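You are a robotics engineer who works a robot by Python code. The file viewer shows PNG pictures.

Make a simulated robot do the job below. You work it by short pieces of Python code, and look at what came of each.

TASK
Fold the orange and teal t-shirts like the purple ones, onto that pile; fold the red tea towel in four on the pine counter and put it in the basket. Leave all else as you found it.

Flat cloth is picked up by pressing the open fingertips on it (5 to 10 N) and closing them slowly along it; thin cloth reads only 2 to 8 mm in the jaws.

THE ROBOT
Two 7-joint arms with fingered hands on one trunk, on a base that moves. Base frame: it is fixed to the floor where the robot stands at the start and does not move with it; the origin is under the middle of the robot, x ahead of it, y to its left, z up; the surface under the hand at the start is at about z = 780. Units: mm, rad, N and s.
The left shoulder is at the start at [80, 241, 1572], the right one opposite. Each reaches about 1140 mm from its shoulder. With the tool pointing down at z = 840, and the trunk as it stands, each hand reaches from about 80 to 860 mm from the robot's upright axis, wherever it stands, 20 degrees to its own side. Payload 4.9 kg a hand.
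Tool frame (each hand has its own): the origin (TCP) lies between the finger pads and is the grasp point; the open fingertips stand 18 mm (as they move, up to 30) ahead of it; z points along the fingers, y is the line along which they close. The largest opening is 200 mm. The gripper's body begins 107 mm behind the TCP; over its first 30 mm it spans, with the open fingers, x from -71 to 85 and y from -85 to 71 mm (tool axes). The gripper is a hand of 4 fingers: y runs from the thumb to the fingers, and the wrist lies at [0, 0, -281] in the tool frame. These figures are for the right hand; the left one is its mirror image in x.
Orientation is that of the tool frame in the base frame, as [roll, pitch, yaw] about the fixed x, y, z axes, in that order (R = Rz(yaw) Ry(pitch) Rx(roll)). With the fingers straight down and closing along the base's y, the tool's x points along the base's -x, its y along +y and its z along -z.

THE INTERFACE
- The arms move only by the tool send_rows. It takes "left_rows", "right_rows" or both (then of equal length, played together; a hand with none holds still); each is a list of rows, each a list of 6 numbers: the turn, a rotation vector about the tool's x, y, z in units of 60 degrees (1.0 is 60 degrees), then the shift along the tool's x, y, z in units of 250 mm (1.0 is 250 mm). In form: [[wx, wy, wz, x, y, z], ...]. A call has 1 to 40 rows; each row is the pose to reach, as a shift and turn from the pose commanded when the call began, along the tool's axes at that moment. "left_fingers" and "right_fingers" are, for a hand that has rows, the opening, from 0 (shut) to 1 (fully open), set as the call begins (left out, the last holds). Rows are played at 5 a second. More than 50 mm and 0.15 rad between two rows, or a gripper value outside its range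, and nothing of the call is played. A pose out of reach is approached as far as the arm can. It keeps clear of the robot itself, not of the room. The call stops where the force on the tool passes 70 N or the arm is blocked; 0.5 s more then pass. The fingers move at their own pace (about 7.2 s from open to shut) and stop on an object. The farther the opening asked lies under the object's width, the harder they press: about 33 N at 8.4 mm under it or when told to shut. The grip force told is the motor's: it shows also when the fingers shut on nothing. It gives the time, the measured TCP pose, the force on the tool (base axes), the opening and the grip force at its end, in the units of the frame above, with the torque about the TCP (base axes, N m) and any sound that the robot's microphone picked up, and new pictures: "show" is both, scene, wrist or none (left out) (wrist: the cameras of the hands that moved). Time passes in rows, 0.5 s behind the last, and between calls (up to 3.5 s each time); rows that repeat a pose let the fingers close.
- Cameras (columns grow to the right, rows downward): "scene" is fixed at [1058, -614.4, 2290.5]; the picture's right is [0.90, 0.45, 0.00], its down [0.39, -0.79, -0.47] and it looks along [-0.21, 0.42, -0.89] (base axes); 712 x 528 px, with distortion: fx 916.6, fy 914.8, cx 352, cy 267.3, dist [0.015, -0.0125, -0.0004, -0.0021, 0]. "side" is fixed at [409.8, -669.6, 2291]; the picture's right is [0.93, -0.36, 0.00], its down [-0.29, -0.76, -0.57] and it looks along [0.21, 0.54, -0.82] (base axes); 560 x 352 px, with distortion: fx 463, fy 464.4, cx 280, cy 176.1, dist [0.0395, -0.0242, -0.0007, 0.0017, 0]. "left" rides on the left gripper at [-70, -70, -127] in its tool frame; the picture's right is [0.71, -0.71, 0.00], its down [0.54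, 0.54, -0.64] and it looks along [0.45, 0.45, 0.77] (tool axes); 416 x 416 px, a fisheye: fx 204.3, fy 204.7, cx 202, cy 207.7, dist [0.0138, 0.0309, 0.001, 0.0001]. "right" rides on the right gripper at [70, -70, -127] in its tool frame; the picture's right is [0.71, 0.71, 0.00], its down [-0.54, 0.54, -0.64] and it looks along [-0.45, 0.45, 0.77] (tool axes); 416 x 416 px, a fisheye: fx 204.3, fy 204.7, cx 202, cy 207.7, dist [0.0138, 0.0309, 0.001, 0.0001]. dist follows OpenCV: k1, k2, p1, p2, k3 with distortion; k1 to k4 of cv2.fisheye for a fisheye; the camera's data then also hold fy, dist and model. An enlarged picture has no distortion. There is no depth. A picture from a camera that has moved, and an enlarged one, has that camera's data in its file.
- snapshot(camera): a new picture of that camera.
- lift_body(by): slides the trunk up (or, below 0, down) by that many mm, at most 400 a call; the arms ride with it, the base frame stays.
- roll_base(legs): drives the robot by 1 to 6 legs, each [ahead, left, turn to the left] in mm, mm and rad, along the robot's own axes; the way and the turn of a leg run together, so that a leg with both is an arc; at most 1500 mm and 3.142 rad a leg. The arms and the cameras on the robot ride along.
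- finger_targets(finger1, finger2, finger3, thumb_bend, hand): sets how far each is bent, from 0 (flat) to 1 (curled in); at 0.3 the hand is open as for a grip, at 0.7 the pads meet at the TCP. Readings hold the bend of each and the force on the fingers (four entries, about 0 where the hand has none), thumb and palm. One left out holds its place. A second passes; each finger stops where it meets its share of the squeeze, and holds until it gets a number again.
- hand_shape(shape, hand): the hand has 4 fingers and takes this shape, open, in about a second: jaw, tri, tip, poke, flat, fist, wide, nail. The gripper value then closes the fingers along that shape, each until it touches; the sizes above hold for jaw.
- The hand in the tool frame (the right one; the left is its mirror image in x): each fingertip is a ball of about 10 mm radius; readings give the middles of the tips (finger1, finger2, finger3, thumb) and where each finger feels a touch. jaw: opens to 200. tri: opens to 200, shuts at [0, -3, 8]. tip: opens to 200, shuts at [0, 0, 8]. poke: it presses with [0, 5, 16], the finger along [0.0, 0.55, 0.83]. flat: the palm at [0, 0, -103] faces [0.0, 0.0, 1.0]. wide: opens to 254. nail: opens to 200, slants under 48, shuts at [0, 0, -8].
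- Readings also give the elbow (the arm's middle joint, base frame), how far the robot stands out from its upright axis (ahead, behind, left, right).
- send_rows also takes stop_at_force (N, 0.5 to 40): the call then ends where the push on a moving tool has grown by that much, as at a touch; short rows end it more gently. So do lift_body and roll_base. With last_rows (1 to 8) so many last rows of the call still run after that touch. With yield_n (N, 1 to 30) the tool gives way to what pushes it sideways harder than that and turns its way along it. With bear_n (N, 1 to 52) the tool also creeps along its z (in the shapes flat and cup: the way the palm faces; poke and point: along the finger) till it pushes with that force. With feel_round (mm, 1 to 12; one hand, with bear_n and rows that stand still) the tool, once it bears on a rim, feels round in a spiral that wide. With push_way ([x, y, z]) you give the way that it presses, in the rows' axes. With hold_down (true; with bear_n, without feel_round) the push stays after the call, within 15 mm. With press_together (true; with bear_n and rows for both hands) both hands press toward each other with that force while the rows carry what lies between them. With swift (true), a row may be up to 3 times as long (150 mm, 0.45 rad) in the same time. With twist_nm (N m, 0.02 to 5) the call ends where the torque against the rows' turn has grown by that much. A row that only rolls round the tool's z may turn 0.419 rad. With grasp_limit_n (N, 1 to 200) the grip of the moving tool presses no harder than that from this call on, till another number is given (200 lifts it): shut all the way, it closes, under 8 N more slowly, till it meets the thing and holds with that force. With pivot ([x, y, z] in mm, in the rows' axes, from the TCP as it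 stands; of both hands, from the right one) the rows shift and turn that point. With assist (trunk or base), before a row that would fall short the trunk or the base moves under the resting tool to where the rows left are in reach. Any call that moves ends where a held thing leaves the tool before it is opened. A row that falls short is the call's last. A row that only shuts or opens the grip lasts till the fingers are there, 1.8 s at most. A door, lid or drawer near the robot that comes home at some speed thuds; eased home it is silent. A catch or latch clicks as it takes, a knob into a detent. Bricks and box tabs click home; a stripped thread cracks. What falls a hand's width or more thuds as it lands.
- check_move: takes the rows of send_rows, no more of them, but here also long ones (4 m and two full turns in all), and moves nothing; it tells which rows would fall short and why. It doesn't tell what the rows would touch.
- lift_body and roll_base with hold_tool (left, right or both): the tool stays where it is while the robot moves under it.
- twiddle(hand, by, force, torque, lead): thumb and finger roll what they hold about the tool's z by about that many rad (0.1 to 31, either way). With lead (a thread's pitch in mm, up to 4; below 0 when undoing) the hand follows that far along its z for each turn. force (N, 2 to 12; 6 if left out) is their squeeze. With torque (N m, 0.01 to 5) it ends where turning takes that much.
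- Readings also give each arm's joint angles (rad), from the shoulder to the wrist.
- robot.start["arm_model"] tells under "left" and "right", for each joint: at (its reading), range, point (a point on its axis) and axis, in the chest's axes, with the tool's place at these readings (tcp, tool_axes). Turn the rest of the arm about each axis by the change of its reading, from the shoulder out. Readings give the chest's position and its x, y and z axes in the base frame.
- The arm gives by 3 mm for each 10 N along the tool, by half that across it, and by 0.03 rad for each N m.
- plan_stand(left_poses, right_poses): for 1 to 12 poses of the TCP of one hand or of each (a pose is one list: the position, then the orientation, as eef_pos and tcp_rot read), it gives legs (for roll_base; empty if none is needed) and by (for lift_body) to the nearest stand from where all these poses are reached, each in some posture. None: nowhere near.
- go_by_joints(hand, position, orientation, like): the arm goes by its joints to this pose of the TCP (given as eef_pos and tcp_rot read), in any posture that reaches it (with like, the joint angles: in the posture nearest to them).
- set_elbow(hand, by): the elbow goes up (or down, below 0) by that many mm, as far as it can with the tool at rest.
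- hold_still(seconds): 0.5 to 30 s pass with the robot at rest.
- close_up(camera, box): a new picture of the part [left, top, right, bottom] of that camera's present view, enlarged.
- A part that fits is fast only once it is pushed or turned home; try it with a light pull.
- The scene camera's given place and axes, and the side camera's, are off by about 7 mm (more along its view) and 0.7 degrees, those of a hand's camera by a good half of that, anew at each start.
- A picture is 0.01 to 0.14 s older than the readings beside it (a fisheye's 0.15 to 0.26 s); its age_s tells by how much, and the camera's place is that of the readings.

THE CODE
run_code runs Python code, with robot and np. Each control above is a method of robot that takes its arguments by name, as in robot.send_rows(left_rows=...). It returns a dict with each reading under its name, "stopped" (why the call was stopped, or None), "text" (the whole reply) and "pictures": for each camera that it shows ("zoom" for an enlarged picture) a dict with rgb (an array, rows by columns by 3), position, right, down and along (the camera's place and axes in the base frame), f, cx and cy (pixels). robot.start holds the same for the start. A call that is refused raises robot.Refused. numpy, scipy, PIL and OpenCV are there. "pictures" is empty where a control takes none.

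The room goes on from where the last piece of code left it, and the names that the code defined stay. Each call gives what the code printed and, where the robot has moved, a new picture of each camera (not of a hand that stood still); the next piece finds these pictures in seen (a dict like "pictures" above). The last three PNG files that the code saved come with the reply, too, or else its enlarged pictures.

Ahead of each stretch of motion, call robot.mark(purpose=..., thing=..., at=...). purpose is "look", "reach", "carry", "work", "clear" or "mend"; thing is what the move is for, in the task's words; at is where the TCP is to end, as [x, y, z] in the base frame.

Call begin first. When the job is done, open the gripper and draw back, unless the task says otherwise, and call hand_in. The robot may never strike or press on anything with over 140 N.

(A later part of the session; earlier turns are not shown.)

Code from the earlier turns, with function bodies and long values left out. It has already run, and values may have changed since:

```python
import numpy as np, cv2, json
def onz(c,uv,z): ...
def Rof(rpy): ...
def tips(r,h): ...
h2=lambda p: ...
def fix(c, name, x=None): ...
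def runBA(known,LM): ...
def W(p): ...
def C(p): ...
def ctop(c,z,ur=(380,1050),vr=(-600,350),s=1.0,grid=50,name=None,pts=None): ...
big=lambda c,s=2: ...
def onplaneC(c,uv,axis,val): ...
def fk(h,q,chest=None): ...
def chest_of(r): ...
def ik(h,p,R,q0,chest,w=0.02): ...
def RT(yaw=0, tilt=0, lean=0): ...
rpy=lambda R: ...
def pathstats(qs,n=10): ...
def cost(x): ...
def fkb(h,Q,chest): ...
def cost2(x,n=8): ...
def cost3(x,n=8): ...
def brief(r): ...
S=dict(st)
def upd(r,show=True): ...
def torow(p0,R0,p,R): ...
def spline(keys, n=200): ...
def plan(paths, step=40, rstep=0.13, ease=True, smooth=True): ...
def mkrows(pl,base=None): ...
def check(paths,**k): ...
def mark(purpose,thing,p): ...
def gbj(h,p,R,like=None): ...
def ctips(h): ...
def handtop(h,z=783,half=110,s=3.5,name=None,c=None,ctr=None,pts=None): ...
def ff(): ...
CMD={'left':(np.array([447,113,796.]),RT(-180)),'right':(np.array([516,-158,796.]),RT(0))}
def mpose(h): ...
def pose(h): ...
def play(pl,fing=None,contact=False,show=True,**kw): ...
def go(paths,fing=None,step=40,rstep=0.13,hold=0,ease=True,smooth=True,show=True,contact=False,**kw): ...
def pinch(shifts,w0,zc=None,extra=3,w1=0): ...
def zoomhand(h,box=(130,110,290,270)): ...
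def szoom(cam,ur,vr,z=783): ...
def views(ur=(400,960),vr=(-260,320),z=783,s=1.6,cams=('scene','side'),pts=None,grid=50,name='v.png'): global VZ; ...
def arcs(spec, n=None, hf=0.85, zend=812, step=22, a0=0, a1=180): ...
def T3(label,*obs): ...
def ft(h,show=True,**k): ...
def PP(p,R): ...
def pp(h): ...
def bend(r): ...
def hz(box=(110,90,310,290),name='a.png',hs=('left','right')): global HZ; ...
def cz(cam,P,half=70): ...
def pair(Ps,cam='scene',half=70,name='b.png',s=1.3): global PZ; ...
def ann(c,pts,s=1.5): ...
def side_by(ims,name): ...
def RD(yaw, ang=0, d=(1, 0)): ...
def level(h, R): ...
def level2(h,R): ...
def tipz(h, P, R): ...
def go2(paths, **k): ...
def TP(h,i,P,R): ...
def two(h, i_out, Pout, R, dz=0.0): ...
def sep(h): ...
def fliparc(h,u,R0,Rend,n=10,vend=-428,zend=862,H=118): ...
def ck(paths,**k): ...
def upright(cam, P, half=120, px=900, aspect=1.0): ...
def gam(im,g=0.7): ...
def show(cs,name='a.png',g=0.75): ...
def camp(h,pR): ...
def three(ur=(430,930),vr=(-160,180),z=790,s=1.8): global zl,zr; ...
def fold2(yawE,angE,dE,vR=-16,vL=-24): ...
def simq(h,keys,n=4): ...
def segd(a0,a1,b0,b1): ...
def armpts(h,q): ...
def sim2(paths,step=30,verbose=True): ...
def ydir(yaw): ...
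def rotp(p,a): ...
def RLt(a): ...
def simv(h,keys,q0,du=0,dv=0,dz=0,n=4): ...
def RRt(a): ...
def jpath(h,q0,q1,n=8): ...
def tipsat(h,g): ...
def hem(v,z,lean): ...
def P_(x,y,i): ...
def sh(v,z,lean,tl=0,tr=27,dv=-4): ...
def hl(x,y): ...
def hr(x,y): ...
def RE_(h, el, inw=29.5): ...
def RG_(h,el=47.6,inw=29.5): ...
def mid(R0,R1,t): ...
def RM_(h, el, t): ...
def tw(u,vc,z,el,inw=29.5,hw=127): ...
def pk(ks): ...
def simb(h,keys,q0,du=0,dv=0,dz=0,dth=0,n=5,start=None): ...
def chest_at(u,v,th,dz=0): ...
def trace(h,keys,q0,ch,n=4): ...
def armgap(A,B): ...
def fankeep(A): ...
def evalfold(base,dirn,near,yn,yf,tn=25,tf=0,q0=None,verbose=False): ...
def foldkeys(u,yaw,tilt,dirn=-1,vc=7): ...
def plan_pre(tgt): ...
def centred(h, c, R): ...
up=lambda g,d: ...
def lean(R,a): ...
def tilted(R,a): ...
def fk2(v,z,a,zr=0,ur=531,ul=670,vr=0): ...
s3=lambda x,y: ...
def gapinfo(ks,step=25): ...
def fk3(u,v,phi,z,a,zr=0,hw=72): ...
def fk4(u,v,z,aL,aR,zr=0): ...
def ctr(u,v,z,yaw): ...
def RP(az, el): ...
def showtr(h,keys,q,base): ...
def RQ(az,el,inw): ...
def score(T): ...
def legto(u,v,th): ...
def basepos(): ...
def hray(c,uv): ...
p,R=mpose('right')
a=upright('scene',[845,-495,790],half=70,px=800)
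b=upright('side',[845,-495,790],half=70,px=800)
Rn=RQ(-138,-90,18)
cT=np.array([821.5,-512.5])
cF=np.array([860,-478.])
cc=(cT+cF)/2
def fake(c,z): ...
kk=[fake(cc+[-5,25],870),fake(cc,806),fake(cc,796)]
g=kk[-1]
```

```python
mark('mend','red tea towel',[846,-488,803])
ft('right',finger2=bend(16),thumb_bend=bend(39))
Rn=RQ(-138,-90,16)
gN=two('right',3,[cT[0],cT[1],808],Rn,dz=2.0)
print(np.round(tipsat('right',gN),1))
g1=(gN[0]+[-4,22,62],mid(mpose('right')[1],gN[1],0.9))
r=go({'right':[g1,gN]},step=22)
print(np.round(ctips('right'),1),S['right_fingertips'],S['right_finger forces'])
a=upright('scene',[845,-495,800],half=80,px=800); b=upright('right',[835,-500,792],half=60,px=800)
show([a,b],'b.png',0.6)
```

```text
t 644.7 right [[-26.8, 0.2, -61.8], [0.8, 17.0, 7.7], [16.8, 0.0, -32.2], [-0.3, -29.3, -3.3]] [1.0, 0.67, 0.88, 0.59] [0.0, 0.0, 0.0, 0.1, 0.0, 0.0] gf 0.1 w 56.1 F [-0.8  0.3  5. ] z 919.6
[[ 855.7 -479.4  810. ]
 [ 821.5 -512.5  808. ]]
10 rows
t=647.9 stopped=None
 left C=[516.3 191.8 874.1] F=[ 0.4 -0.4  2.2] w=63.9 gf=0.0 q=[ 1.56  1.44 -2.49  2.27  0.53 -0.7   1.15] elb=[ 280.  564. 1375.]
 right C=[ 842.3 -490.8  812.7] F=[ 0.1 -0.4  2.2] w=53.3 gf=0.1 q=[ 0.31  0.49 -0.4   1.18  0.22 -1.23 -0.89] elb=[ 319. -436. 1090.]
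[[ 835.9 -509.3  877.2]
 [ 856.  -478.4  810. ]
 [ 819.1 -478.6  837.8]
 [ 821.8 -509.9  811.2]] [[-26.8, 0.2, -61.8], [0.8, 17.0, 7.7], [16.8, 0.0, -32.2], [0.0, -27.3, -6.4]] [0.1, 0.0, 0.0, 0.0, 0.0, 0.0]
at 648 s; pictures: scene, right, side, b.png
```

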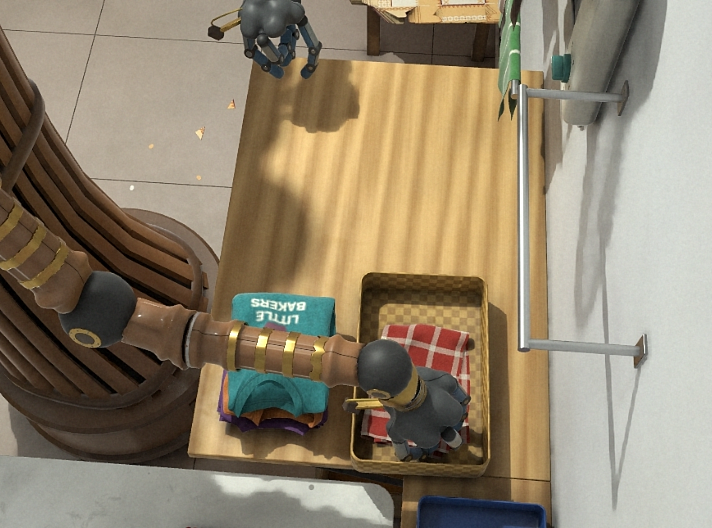

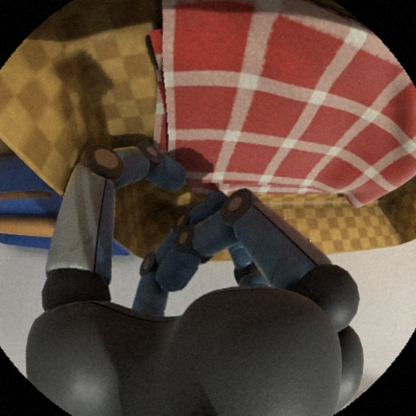

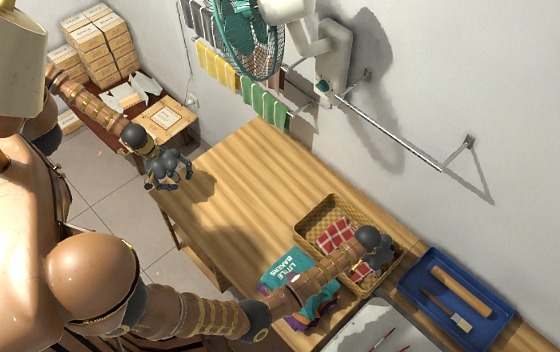

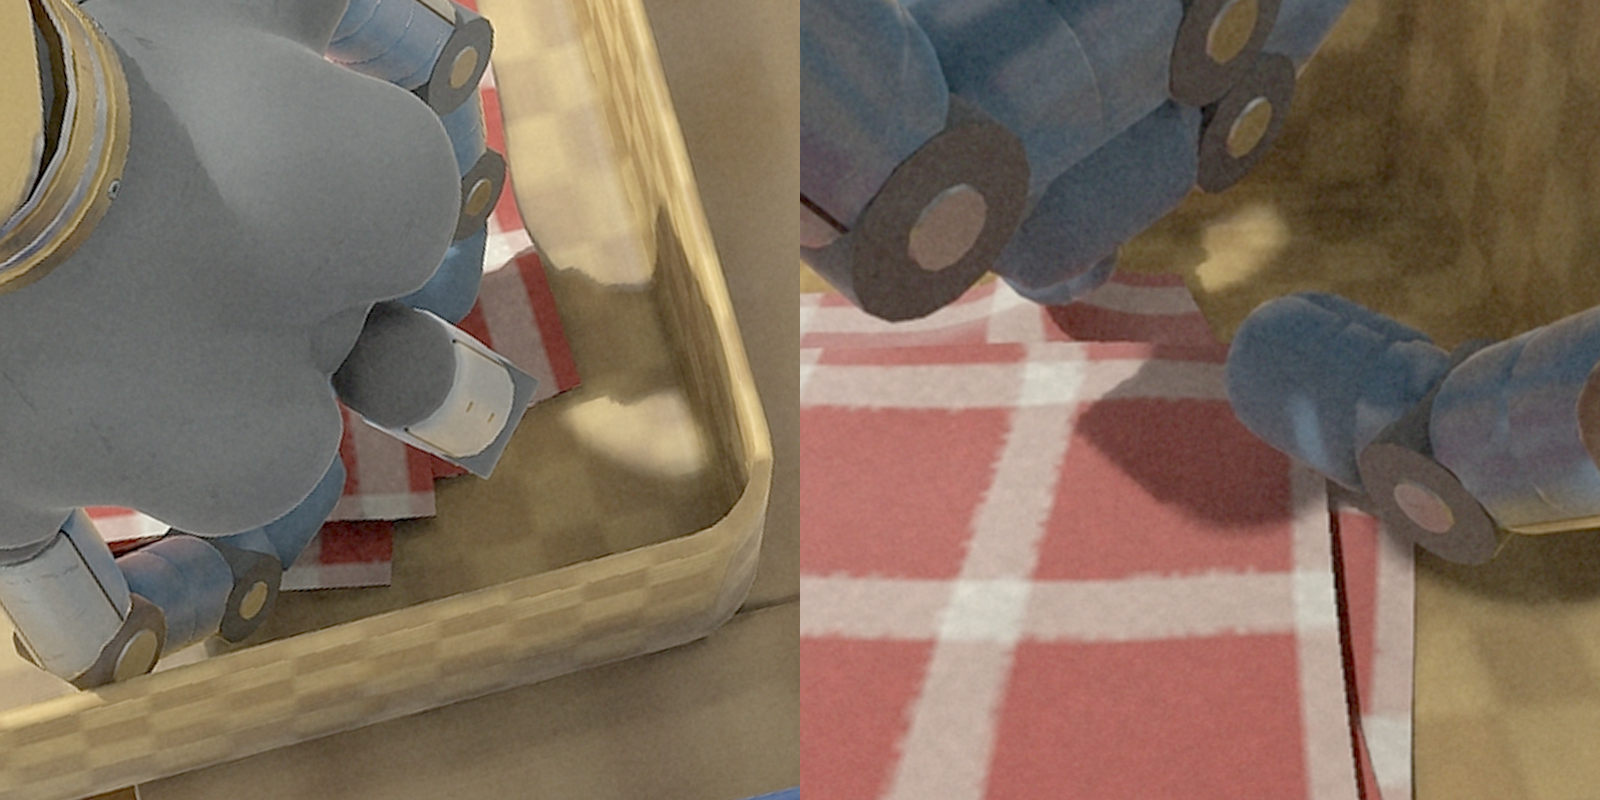

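```python
views((640,960),(-600,-180),857,2.0)
for n,uv,z in [('P1',(437,515),793),('P2',(580,384),790),('P4',(391,585),788.5)]:
    print(n,np.round(C(onz(a,np.array([uv]),z)),1))
p,R=mpose('right'); print(p,np.round(R,2))
for n,t in [('thumbPIP',[0,-67,-53]),('f2PIP',[0,60,-50]),('f1PIP',[41,0,-54]),('f3PIP',[-43,0,-54]),('cam',[78,-72,-140])]: print(n,np.round(p+R@np.array(t)))
```

```text
P1 [ 847.1 -518.   793. ]
P2 [ 881.8 -497.1  790. ]
P4 [ 835.  -528.8  788.5]
[ 842.32570278 -490.84321371  812.7       ] [[-0.64  0.66  0.39]
 [ 0.71  0.7  -0.01]
 [-0.28  0.27 -0.92]]
thumbPIP [ 778. -537.  844.]
f2PIP [ 863. -448.  875.]
f1PIP [ 795. -461.  851.]
f3PIP [ 849. -521.  874.]
cam [ 691. -484.  901.]
at 648 s; pictures: v.png
```

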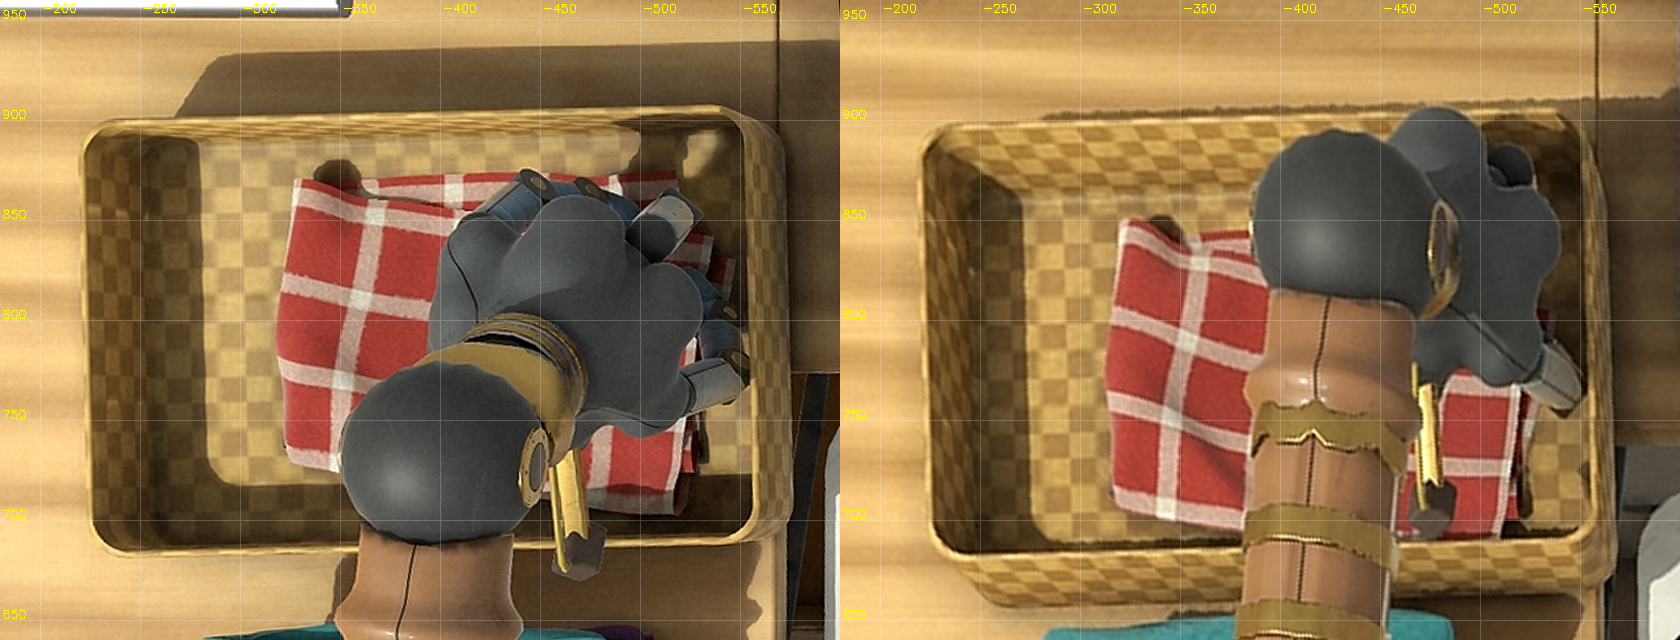

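```python
mark('mend','red tea towel',[846,-488,803])
Rn=RQ(-138,-90,8)
p,R=mpose('right')
r=go2({'right':[(p+[2,12,14],mid(R,Rn,0.5)),(np.array([838,-468,845.]),Rn)]},step=22)
ft('right',finger2=bend(10),thumb_bend=bend(62))
print(np.round(ctips('right'),1))
```

```text
3 rows
t=649.0 stopped=None
 left C=[516.2 191.7 874.1] F=[-0.3 -1.   2.4] w=63.9 gf=0.1 q=[ 1.57  1.44 -2.49  2.27  0.53 -0.7   1.15] elb=[ 279.  564. 1374.]
 right C=[ 837.9 -468.5  845.4] F=[-1.6  1.4  2.3] w=53.0 gf=0.0 q=[ 0.18  0.68 -0.43  1.    0.16 -1.53 -0.74] elb=[ 392. -430. 1143.]
t 650.3 right [[-26.8, 0.2, -61.8], [0.6, 8.5, 8.2], [16.8, 0.0, -32.2], [0.3, -51.5, 0.8]] [1.0, 0.7, 0.88, 0.49] [0.0, 0.1, 0.1, 0.1, 0.0, 0.0] gf 0.1 w 70.4 F [-1.4  1.2  2.9] z 845.3
[[ 850.3 -481.8  910.3]
 [ 844.9 -463.3  837.1]
 [ 824.  -452.9  874.8]
 [ 799.9 -503.   844.4]]
at 650 s; pictures: scene, right, side
```

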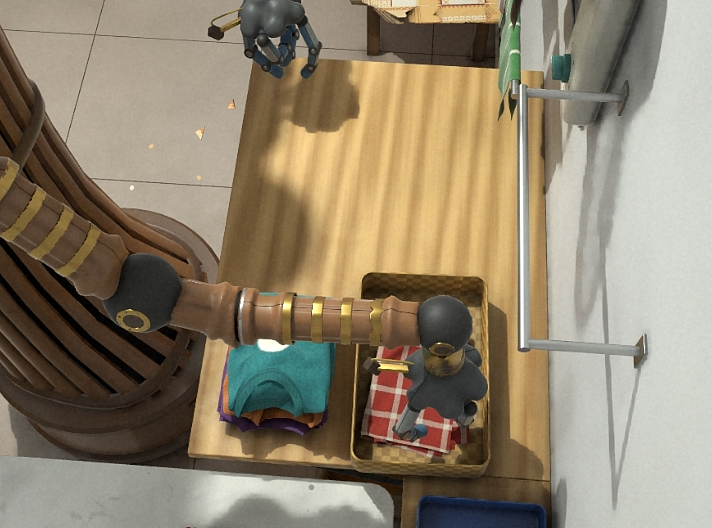

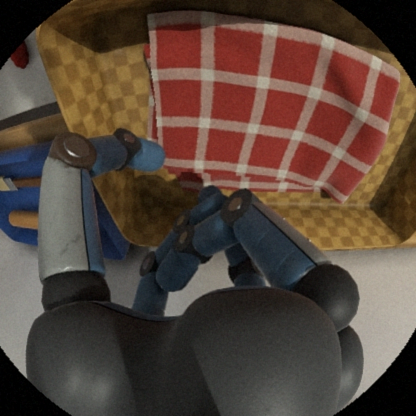

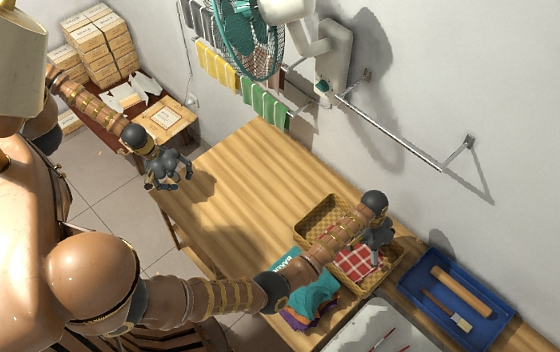

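```python
a=upright('scene',[815,-505,850],half=80,px=800); b=upright('side',[815,-505,850],half=80,px=800)
show([a,b],'b.png',0.6)
views((790,910),(-560,-450),790,7.0,grid=10)
print(S['t'],S['right_fingertips'],S['right_bend'])
```

```text
650.3 [[-26.8, 0.2, -61.8], [0.6, 8.5, 8.2], [16.8, 0.0, -32.2], [0.3, -51.5, 0.8]] [1.0, 0.7, 0.88, 0.49]
at 650 s; pictures: b.png, v.png
```

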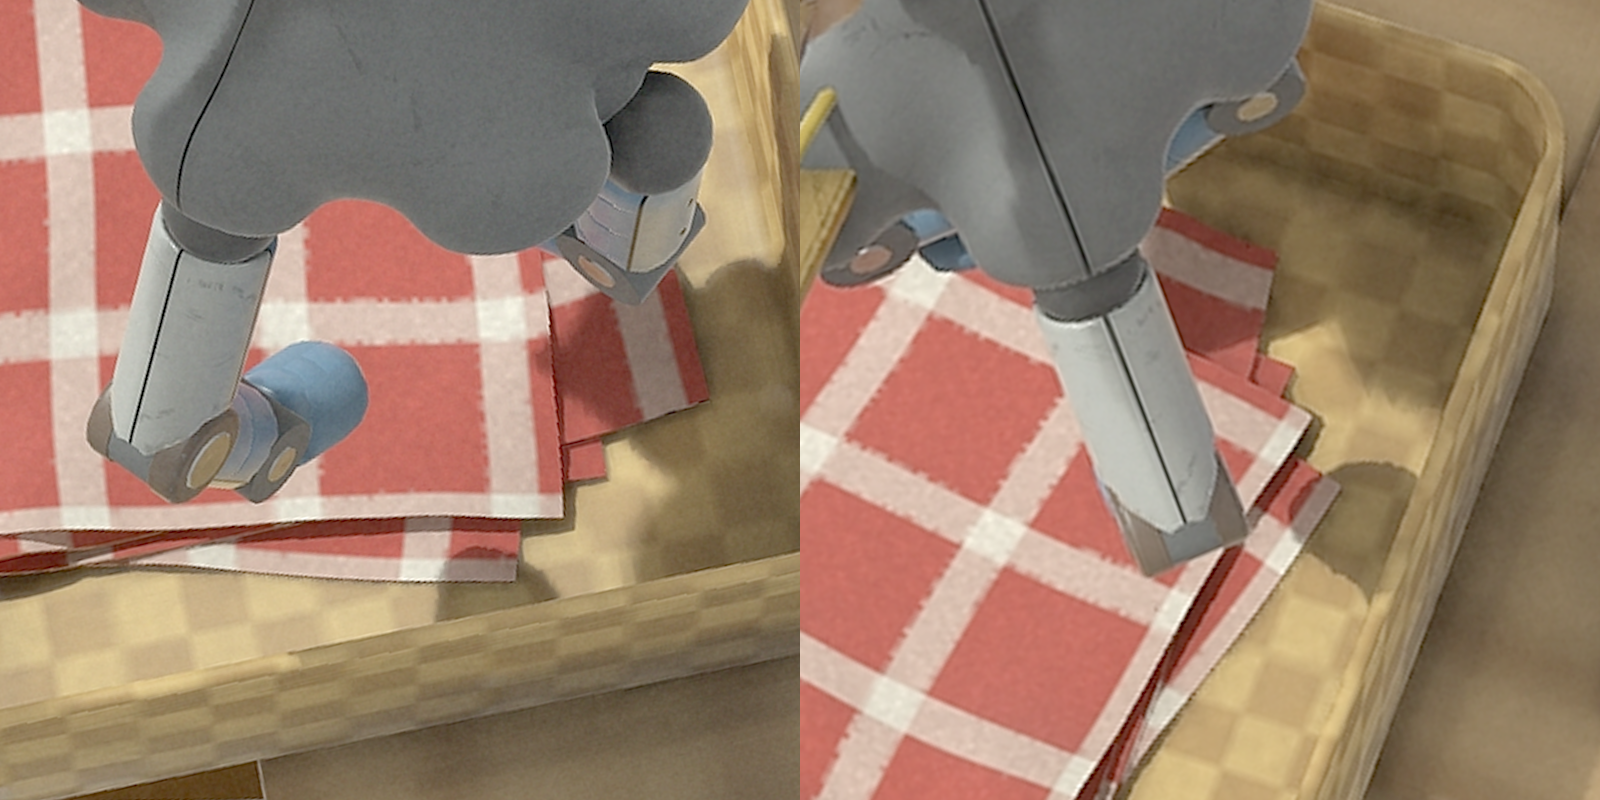

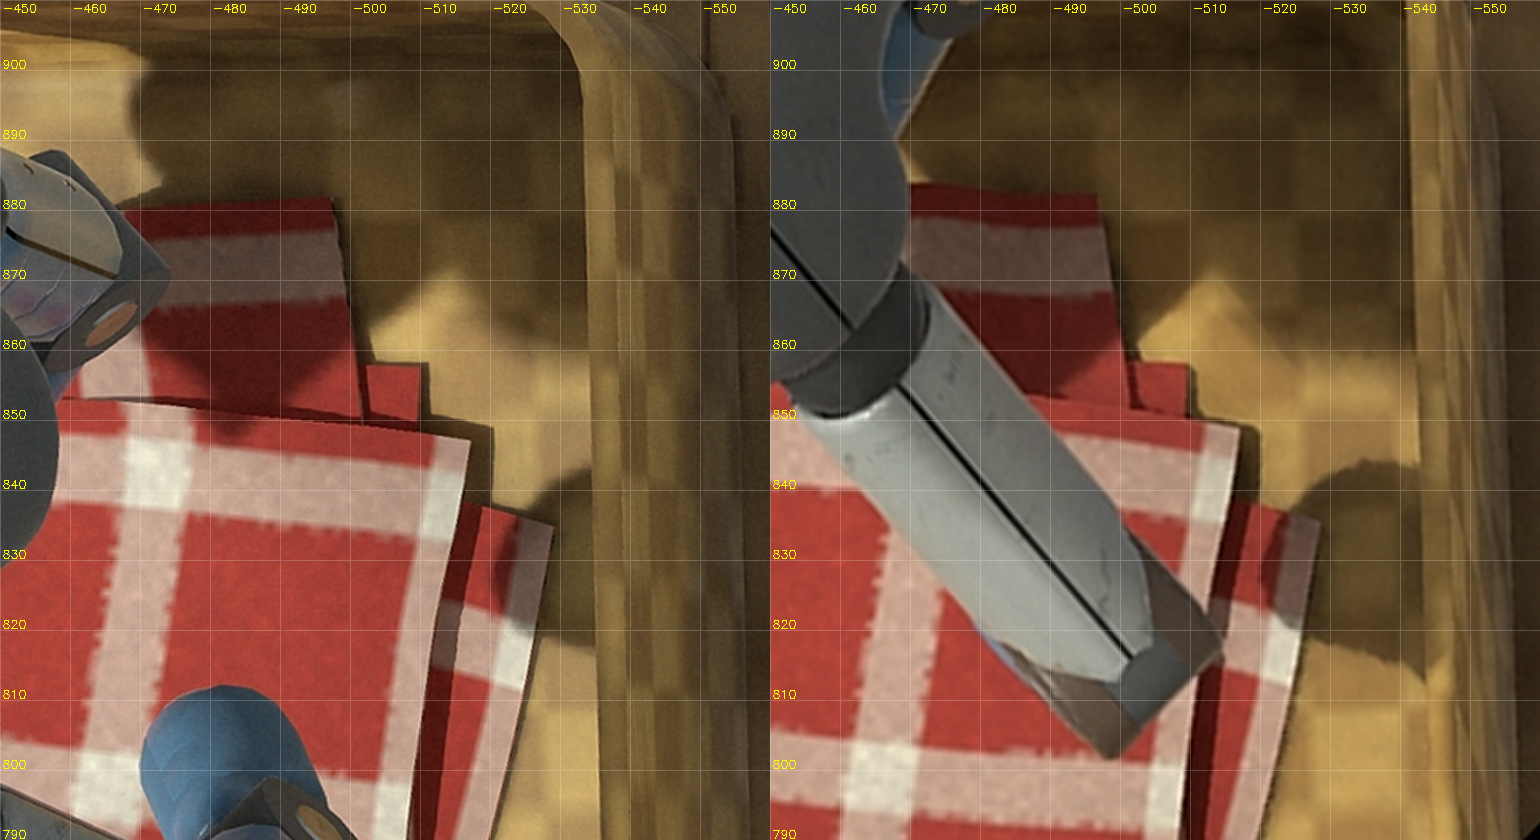

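```python
q=T3('knuckle corner',(a,(165,492)),(b,(447,535)))
q2=T3('knuckle mid',(a,(128,456)),(b,(388,543)))
p,R=mpose('right'); print(np.round(R.T@(q-p)),np.round(R.T@(q2-p)), np.round(q-ctips('right')[3]))
T3('rim inner',(a,(400,640)),(b,(560,620)))
print(np.round(C(onz(a,np.array([[200,672],[500,608]]),857)),1))
r=upd(robot.hold_still(seconds=0.5),False); print(S['right_fingertips'],S['right_bend'])
```

```text
knuckle corner [ 764.1 -533.8  907. ] [0.6 0.6]
knuckle mid [ 758.6 -524.5  906.2] [0.1 0.1]
[ -7. -99. -61.] [  3. -96. -62.] [-36. -31.  63.]
rim inner [ 808.3 -540.6  792.4] [2.7 2.7]
[[ 766.  -555.6  857. ]
 [ 826.4 -553.1  857. ]]
[[-26.8, 0.2, -61.8], [0.6, 8.5, 8.2], [16.8, 0.0, -32.2], [0.7, -54.5, 4.1]] [1.0, 0.7, 0.88, 0.49]
at 651 s; pictures: scene, right, side
```

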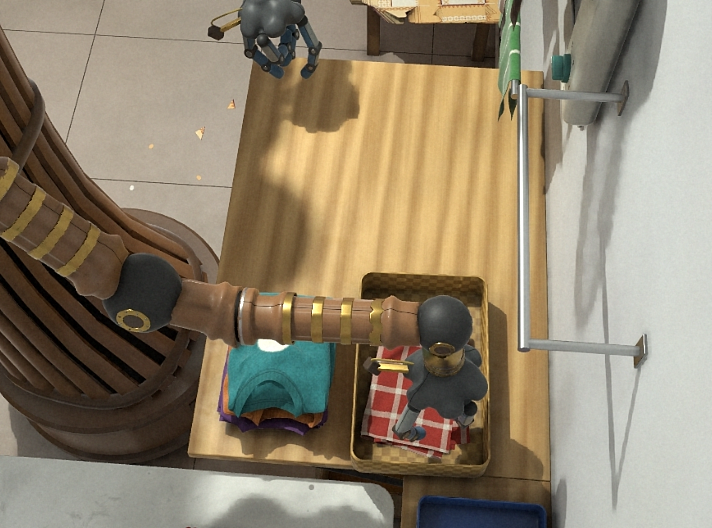

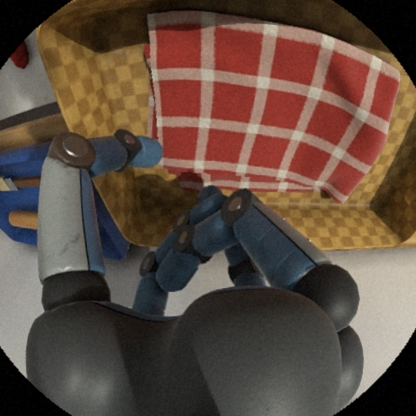

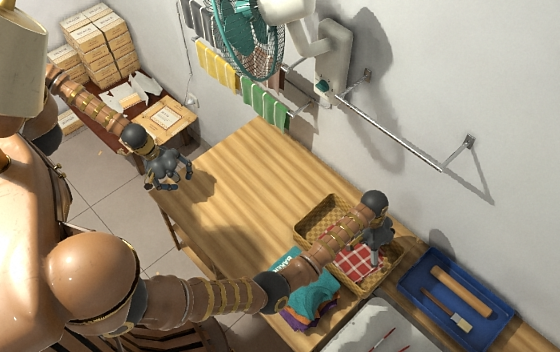

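```python
ft('right',finger2=0.722)
Rn=RQ(-135,-90,13)
cT=np.array([820.5,-520.5])
gN=two('right',3,[cT[0],cT[1],807],Rn,dz=1.5)
print(np.round(tipsat('right',gN),1),np.round(gN[1][:,2],2),'knuckle',np.round(gN[0]+gN[1]@np.array([-9,-97,-60])),'f2PIP',np.round(gN[0]+gN[1]@np.array([0,66,-48])),'f3PIP',np.round(gN[0]+gN[1]@np.array([-55,0,-54])))
```

```text
t 651.7 right [[-26.8, 0.2, -61.8], [0.3, 5.5, 5.1], [16.8, 0.0, -32.2], [0.1, -59.2, 5.3]] [1.0, 0.72, 0.88, 0.49] [0.1, 0.1, 0.0, 0.1, 0.0, 0.0] gf 0.1 w 79.0 F [-1.6  1.3  2.7] z 845.3
[[ 865.9 -474.4  808.5]
 [ 820.5 -520.5  807. ]] [ 0.17 -0.14 -0.97] knuckle [ 789. -544.  872.] f2PIP [ 899. -424.  862.] f3PIP [ 890. -508.  878.]
at 652 s; pictures: scene, right, side
```

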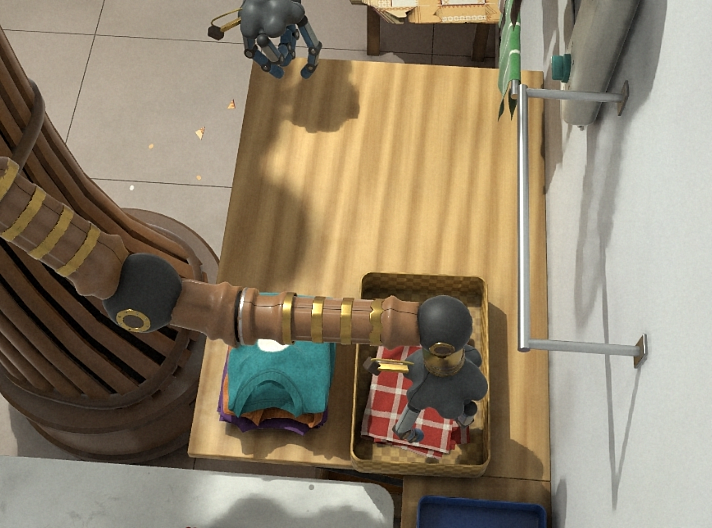

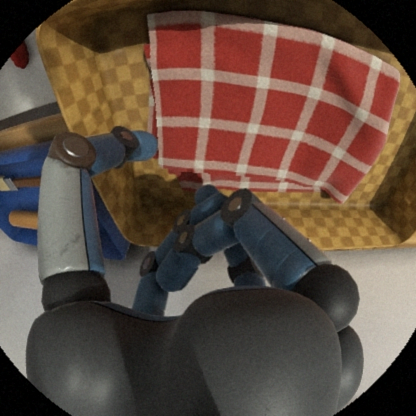

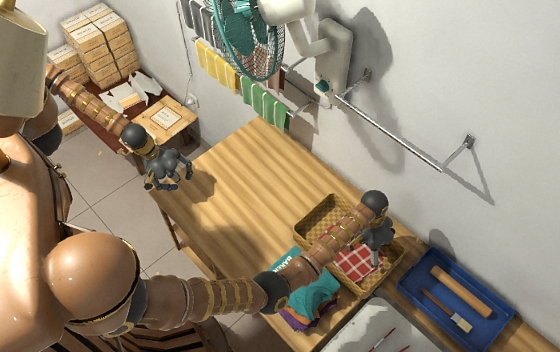

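```python
ft('right',thumb_bend=bend(52))
Rn=RQ(-135,-90,12)
gN=two('right',3,[cT[0],cT[1],805],Rn,dz=1.5)
kn=gN[0]+gN[1]@np.array([-9,-93,-60])
print(np.round(tipsat('right',gN),1),np.round(gN[1][:,2],2),'knuckle',np.round(kn))
if kn[1]>-550:
    r=go({'right':[(gN[0]+[-1,6,16],gN[1]),gN]},step=14)
    print(np.round(ctips('right'),1),S['right_fingertips'],S['right_finger forces'])
    a=upright('scene',[845,-505,800],half=80,px=800); b=upright('right',[835,-510,792],half=60,px=800)
    show([a,b],'b.png',0.6)
```

```text
t 652.6 right [[-26.8, 0.2, -61.8], [0.3, 5.5, 5.1], [16.8, 0.0, -32.2], [-0.5, -49.0, 6.1]] [1.0, 0.72, 0.88, 0.54] [0.0, 0.0, 0.0, 0.0, 0.0, 0.1] gf 0.1 w 73.2 F [-1.5  1.4  2.6] z 845.3
[[ 858.2 -481.2  806.5]
 [ 820.5 -520.5  805. ]] [ 0.16 -0.14 -0.98] knuckle [ 785. -548.  871.]
4 rows
t=653.9 stopped=None
 left C=[516.4 191.7 874. ] F=[-0.1 -1.2  1.9] w=63.9 gf=0.1 q=[ 1.56  1.44 -2.49  2.27  0.53 -0.7   1.15] elb=[ 279.  564. 1375.]
 right C=[ 853.9 -483.8  811.1] F=[0.  0.6 1.8] w=73.2 gf=0.1 q=[ 0.18  0.69 -0.44  0.88  0.14 -1.37 -0.78] elb=[ 397. -430. 1147.]
[[ 863.2 -494.1  877. ]
 [ 858.3 -480.4  806.1]
 [ 837.5 -467.8  839.3]
 [ 820.4 -519.5  804.6]] [[-26.8, 0.2, -61.8], [0.3, 5.5, 5.1], [16.8, 0.0, -32.2], [-0.5, -49.0, 6.1]] [0.1, 0.1, 0.1, 0.0, 0.0, 0.0]
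at 654 s; pictures: scene, right, side, b.png
```

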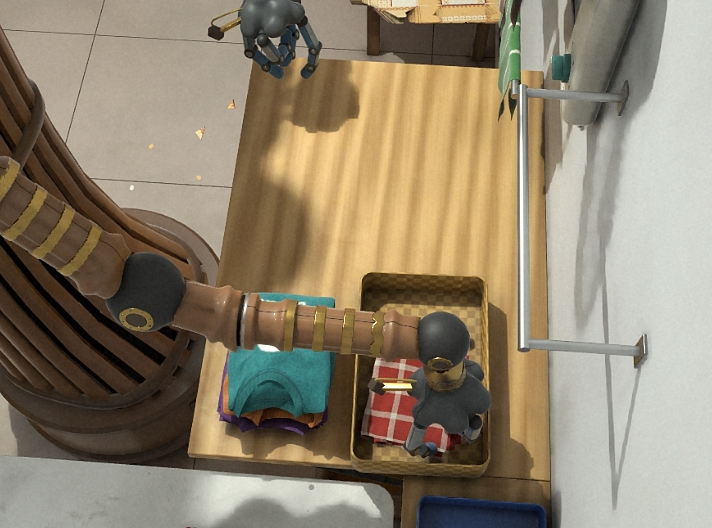

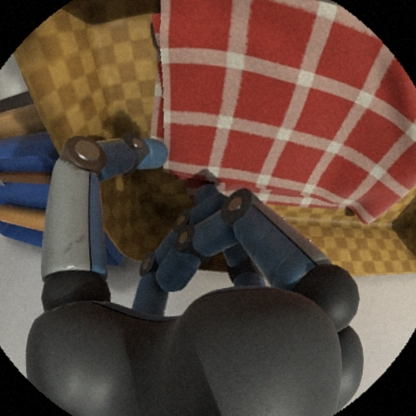

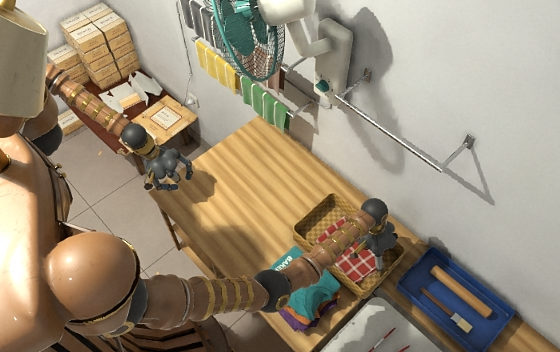

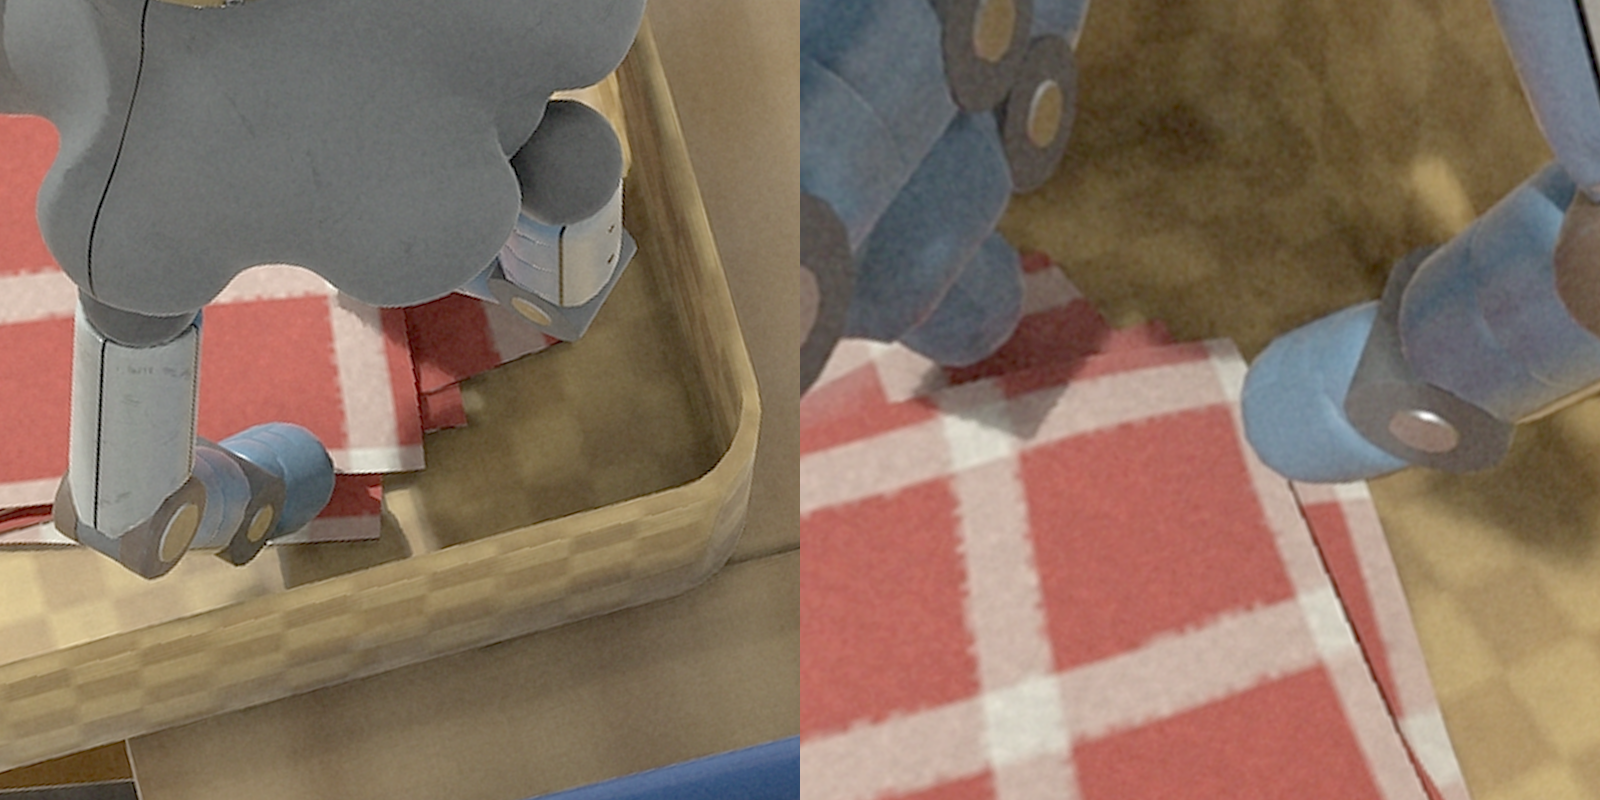

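```python
gD=(gN[0]+[0.5,-0.5,-10.5],gN[1])
r=go({'right':[gD]},step=2.5,ease=False,stop_at_force=6,contact=True)
print(np.round(ctips('right'),1),S['right_fingertips'],S['right_finger forces'])
a=upright('scene',[845,-505,800],half=80,px=800); b=upright('right',[835,-510,792],half=60,px=800)
show([a,b],'b.png',0.6)
```

```text
5 rows
t=655.5 stopped=None
 left C=[516.4 191.7 874. ] F=[-0.1 -1.1  2.2] w=63.9 gf=0.1 q=[ 1.56  1.44 -2.49  2.27  0.53 -0.7   1.15] elb=[ 280.  564. 1374.]
 right C=[ 854.2 -484.7  801.9] F=[1.3 1.3 3.5] w=67.6 gf=0.1 q=[ 0.18  0.69 -0.45  0.86  0.14 -1.34 -0.78] elb=[ 396. -429. 1147.]
[[ 863.2 -494.3  868. ]
 [ 858.4 -481.8  798.2]
 [ 837.4 -468.6  829.8]
 [ 823.9 -516.5  799.6]] [[-26.8, 0.2, -61.8], [-0.1, 5.0, 3.9], [16.8, 0.0, -32.2], [-0.4, -43.9, 2.0]] [0.0, 0.0, 0.1, 0.0, 0.1, 0.1]
at 655 s; pictures: scene, right, side, b.png
```

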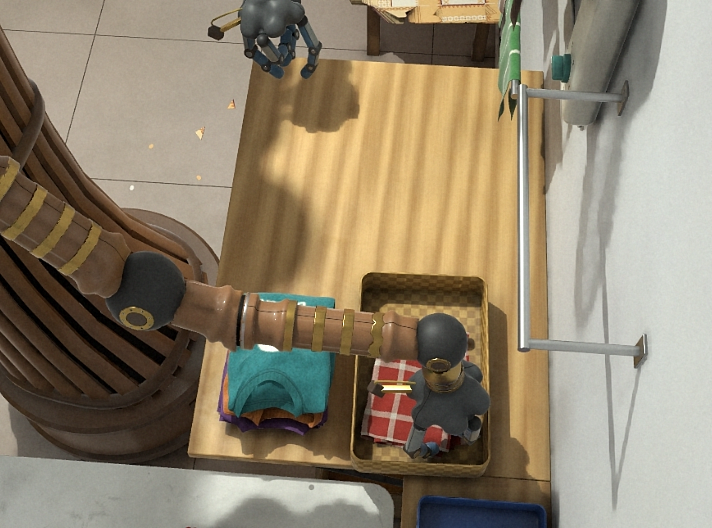

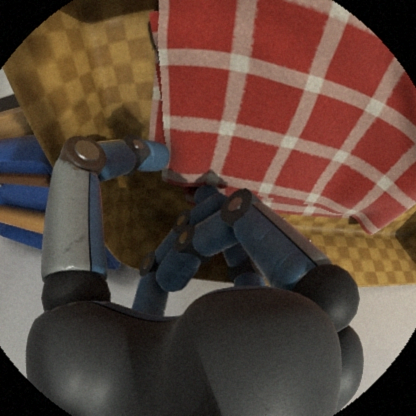

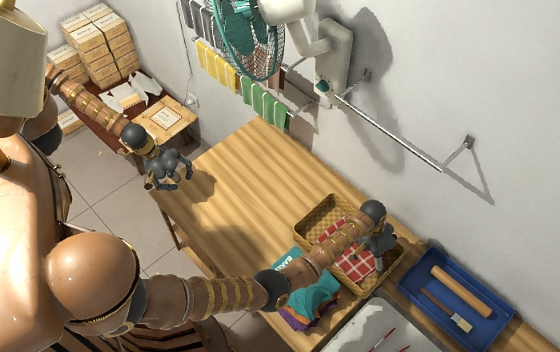

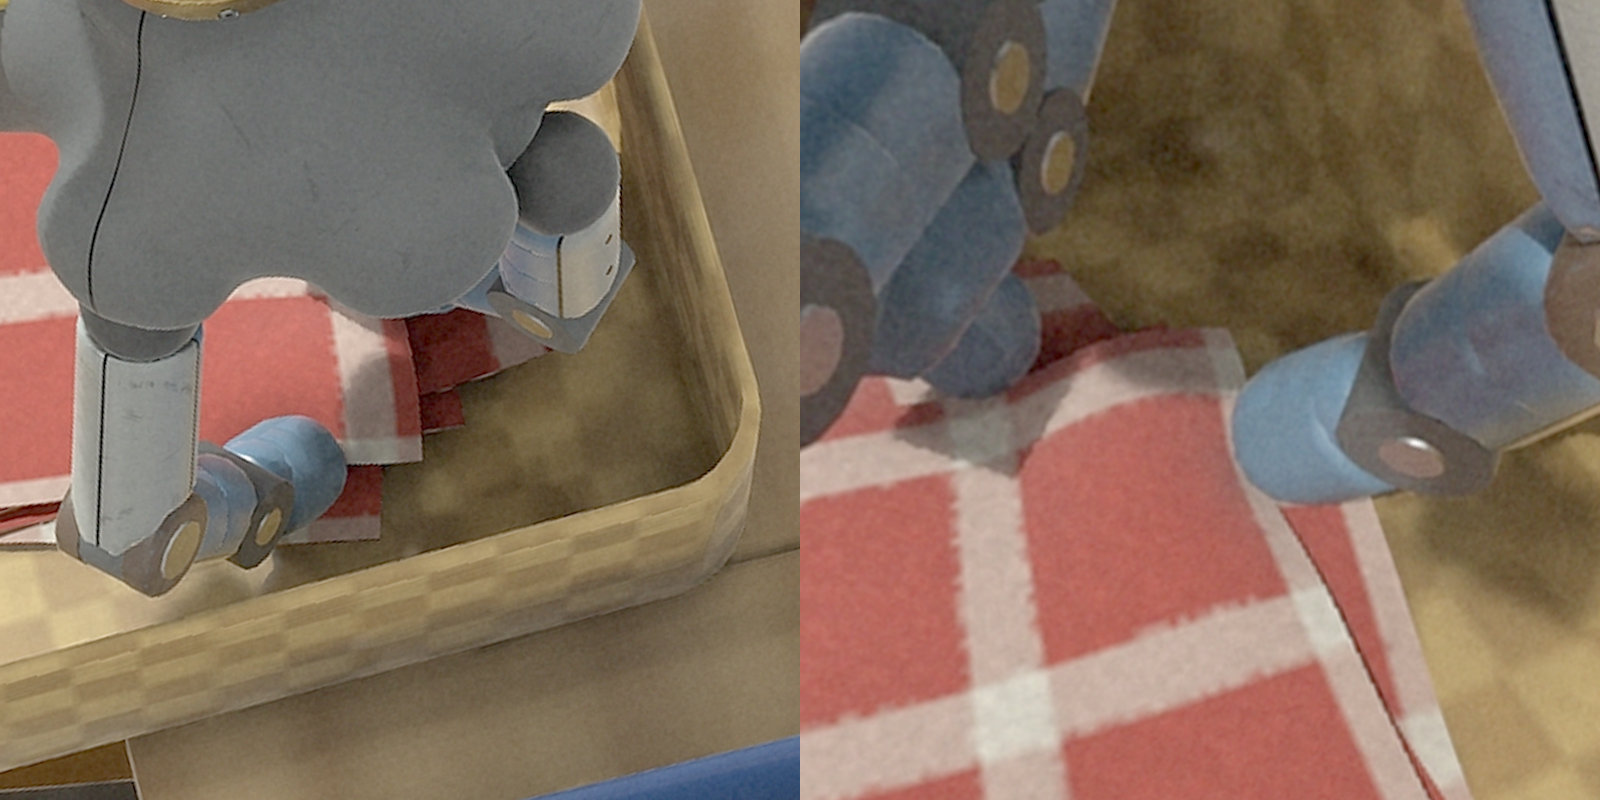

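```python
r=go({'right':[(gD[0]+[0.5,-1.5,-2.5],gD[1])]},step=2.5,ease=False,contact=True)
print(np.round(ctips('right'),1))
ft('right',thumb_bend=bend(38))
print(np.round(ctips('right'),1))
a=upright('scene',[845,-505,800],half=80,px=800); b=upright('right',[835,-510,792],half=60,px=800)
show([a,b],'b.png',0.6)
```

```text
2 rows
t=656.4 stopped=None
 left C=[516.4 191.7 874. ] F=[-0.2 -1.2  2.1] w=63.9 gf=0.0 q=[ 1.56  1.44 -2.49  2.27  0.53 -0.7   1.15] elb=[ 280.  564. 1374.]
 right C=[ 854.6 -486.   800.9] F=[2.3 2.  6.1] w=66.3 gf=0.0 q=[ 0.18  0.7  -0.44  0.85  0.14 -1.33 -0.78] elb=[ 398. -429. 1148.]
[[ 863.6 -495.5  867. ]
 [ 858.  -483.2  796.8]
 [ 837.9 -469.8  828.8]
 [ 824.4 -517.1  799.6]]
t 657.7 right [[-26.8, 0.2, -61.8], [-0.1, 2.1, 3.1], [16.8, 0.0, -32.2], [0.2, -33.4, 0.9]] [1.0, 0.73, 0.88, 0.36] [0.0, 0.1, 0.0, 0.2, 0.0, 0.1] gf 0.0 w 61.1 F [1.  0.6 6.5] z 800.6
[[ 863.9 -496.   866.7]
 [ 857.  -485.3  797.6]
 [ 838.2 -470.3  828.5]
 [ 831.6 -510.1  799.3]]
at 658 s; pictures: scene, right, side, b.png
```

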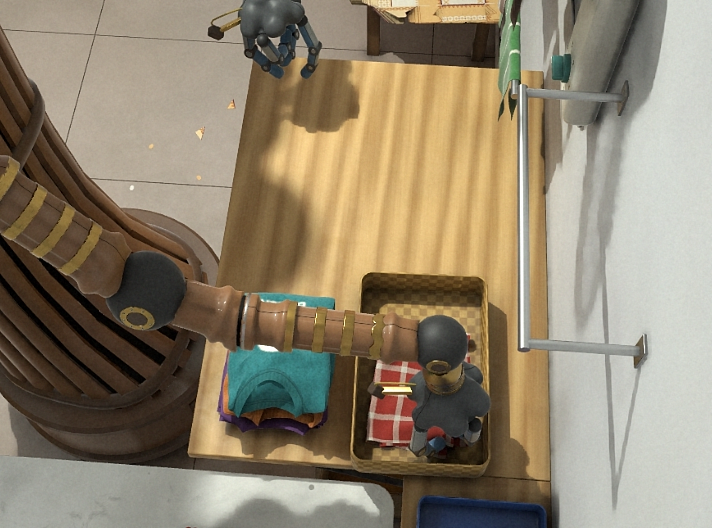

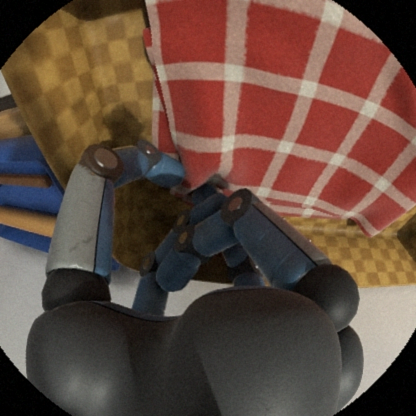

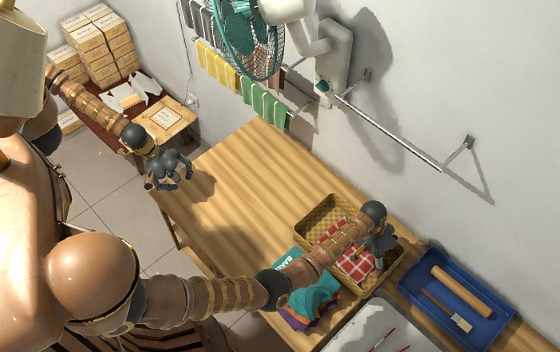

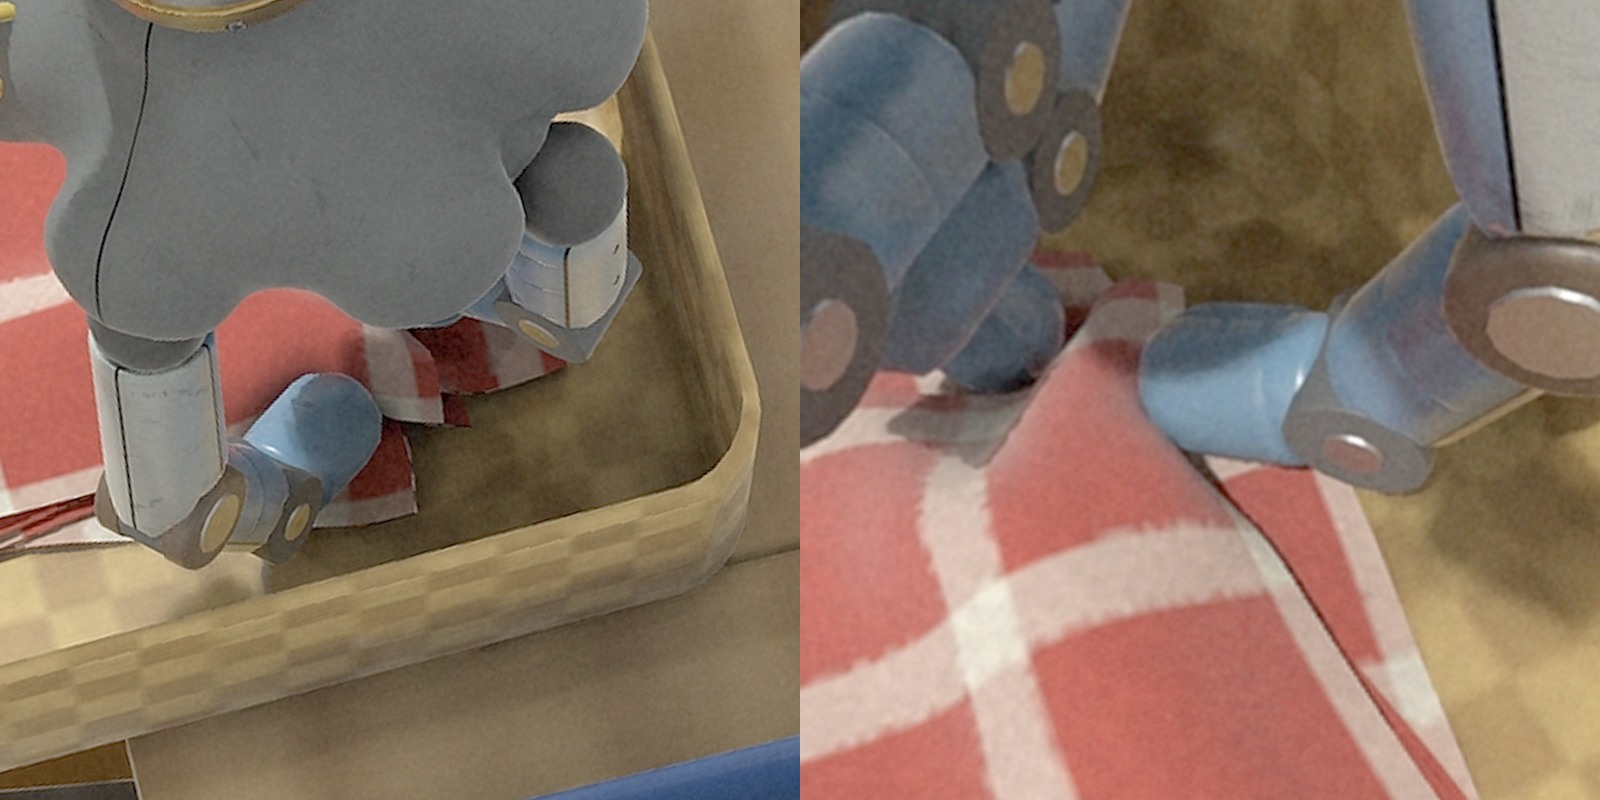

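```python
tc=tipsat('right',CMD['right']); print(np.round(tc,1))
g5=two('right',1,tc[0],RQ(-127,-90,18),dz=tc[1][2]-tc[0][2])
g6=two('right',1,tc[0],RQ(-119,-90,23),dz=tc[1][2]-tc[0][2])
for g in (CMD['right'],g5,g6): print(np.round(tipsat('right',g),1).tolist(),'knuckle',np.round(g[0]+g[1]@np.array([-9,-90,-58])))
r=go({'right':[g5,g6]},step=5,rstep=0.05,contact=True)
print(np.round(ctips('right'),1),S['right_fingertips'],S['right_finger forces'])
a=upright('scene',[845,-505,800],half=80,px=800); b=upright('right',[835,-510,792],half=60,px=800)
show([a,b],'b.png',0.6)
```

```text
[[ 856.8 -485.6  795.5]
 [ 831.2 -510.2  797.1]]
[[856.8, -485.6, 795.5], [831.2, -510.2, 797.1]] knuckle [ 788. -549.  856.]
[[856.8, -485.6, 795.5], [834.7, -513.4, 797.1]] knuckle [ 793. -554.  855.]
[[856.8, -485.6, 795.5], [838.7, -516.1, 797.1]] knuckle [ 798. -559.  855.]
7 rows
t=660.5 stopped=None
 left C=[516.  191.9 874.2] F=[ 0.4 -0.7  1.7] w=63.9 gf=0.0 q=[ 1.56  1.44 -2.49  2.27  0.53 -0.7   1.15] elb=[ 280.  564. 1375.]
 right C=[ 854.  -486.8  800.4] F=[-0.2  0.7  4.3] w=62.3 gf=0.2 q=[ 0.28  0.54 -0.53  1.09  0.06 -1.21 -1.01] elb=[ 338. -433. 1102.]
[[ 853.8 -487.   867.8]
 [ 856.1 -485.6  797.6]
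 [ 829.1 -473.3  823.2]
 [ 839.6 -515.8  797.2]] [[-26.8, 0.2, -61.8], [-0.1, 2.1, 3.1], [16.8, 0.0, -32.2], [-0.1, -32.4, 3.2]] [0.1, 0.0, 0.0, 0.0, 0.4, 0.1]
at 661 s; pictures: scene, right, side, b.png
```

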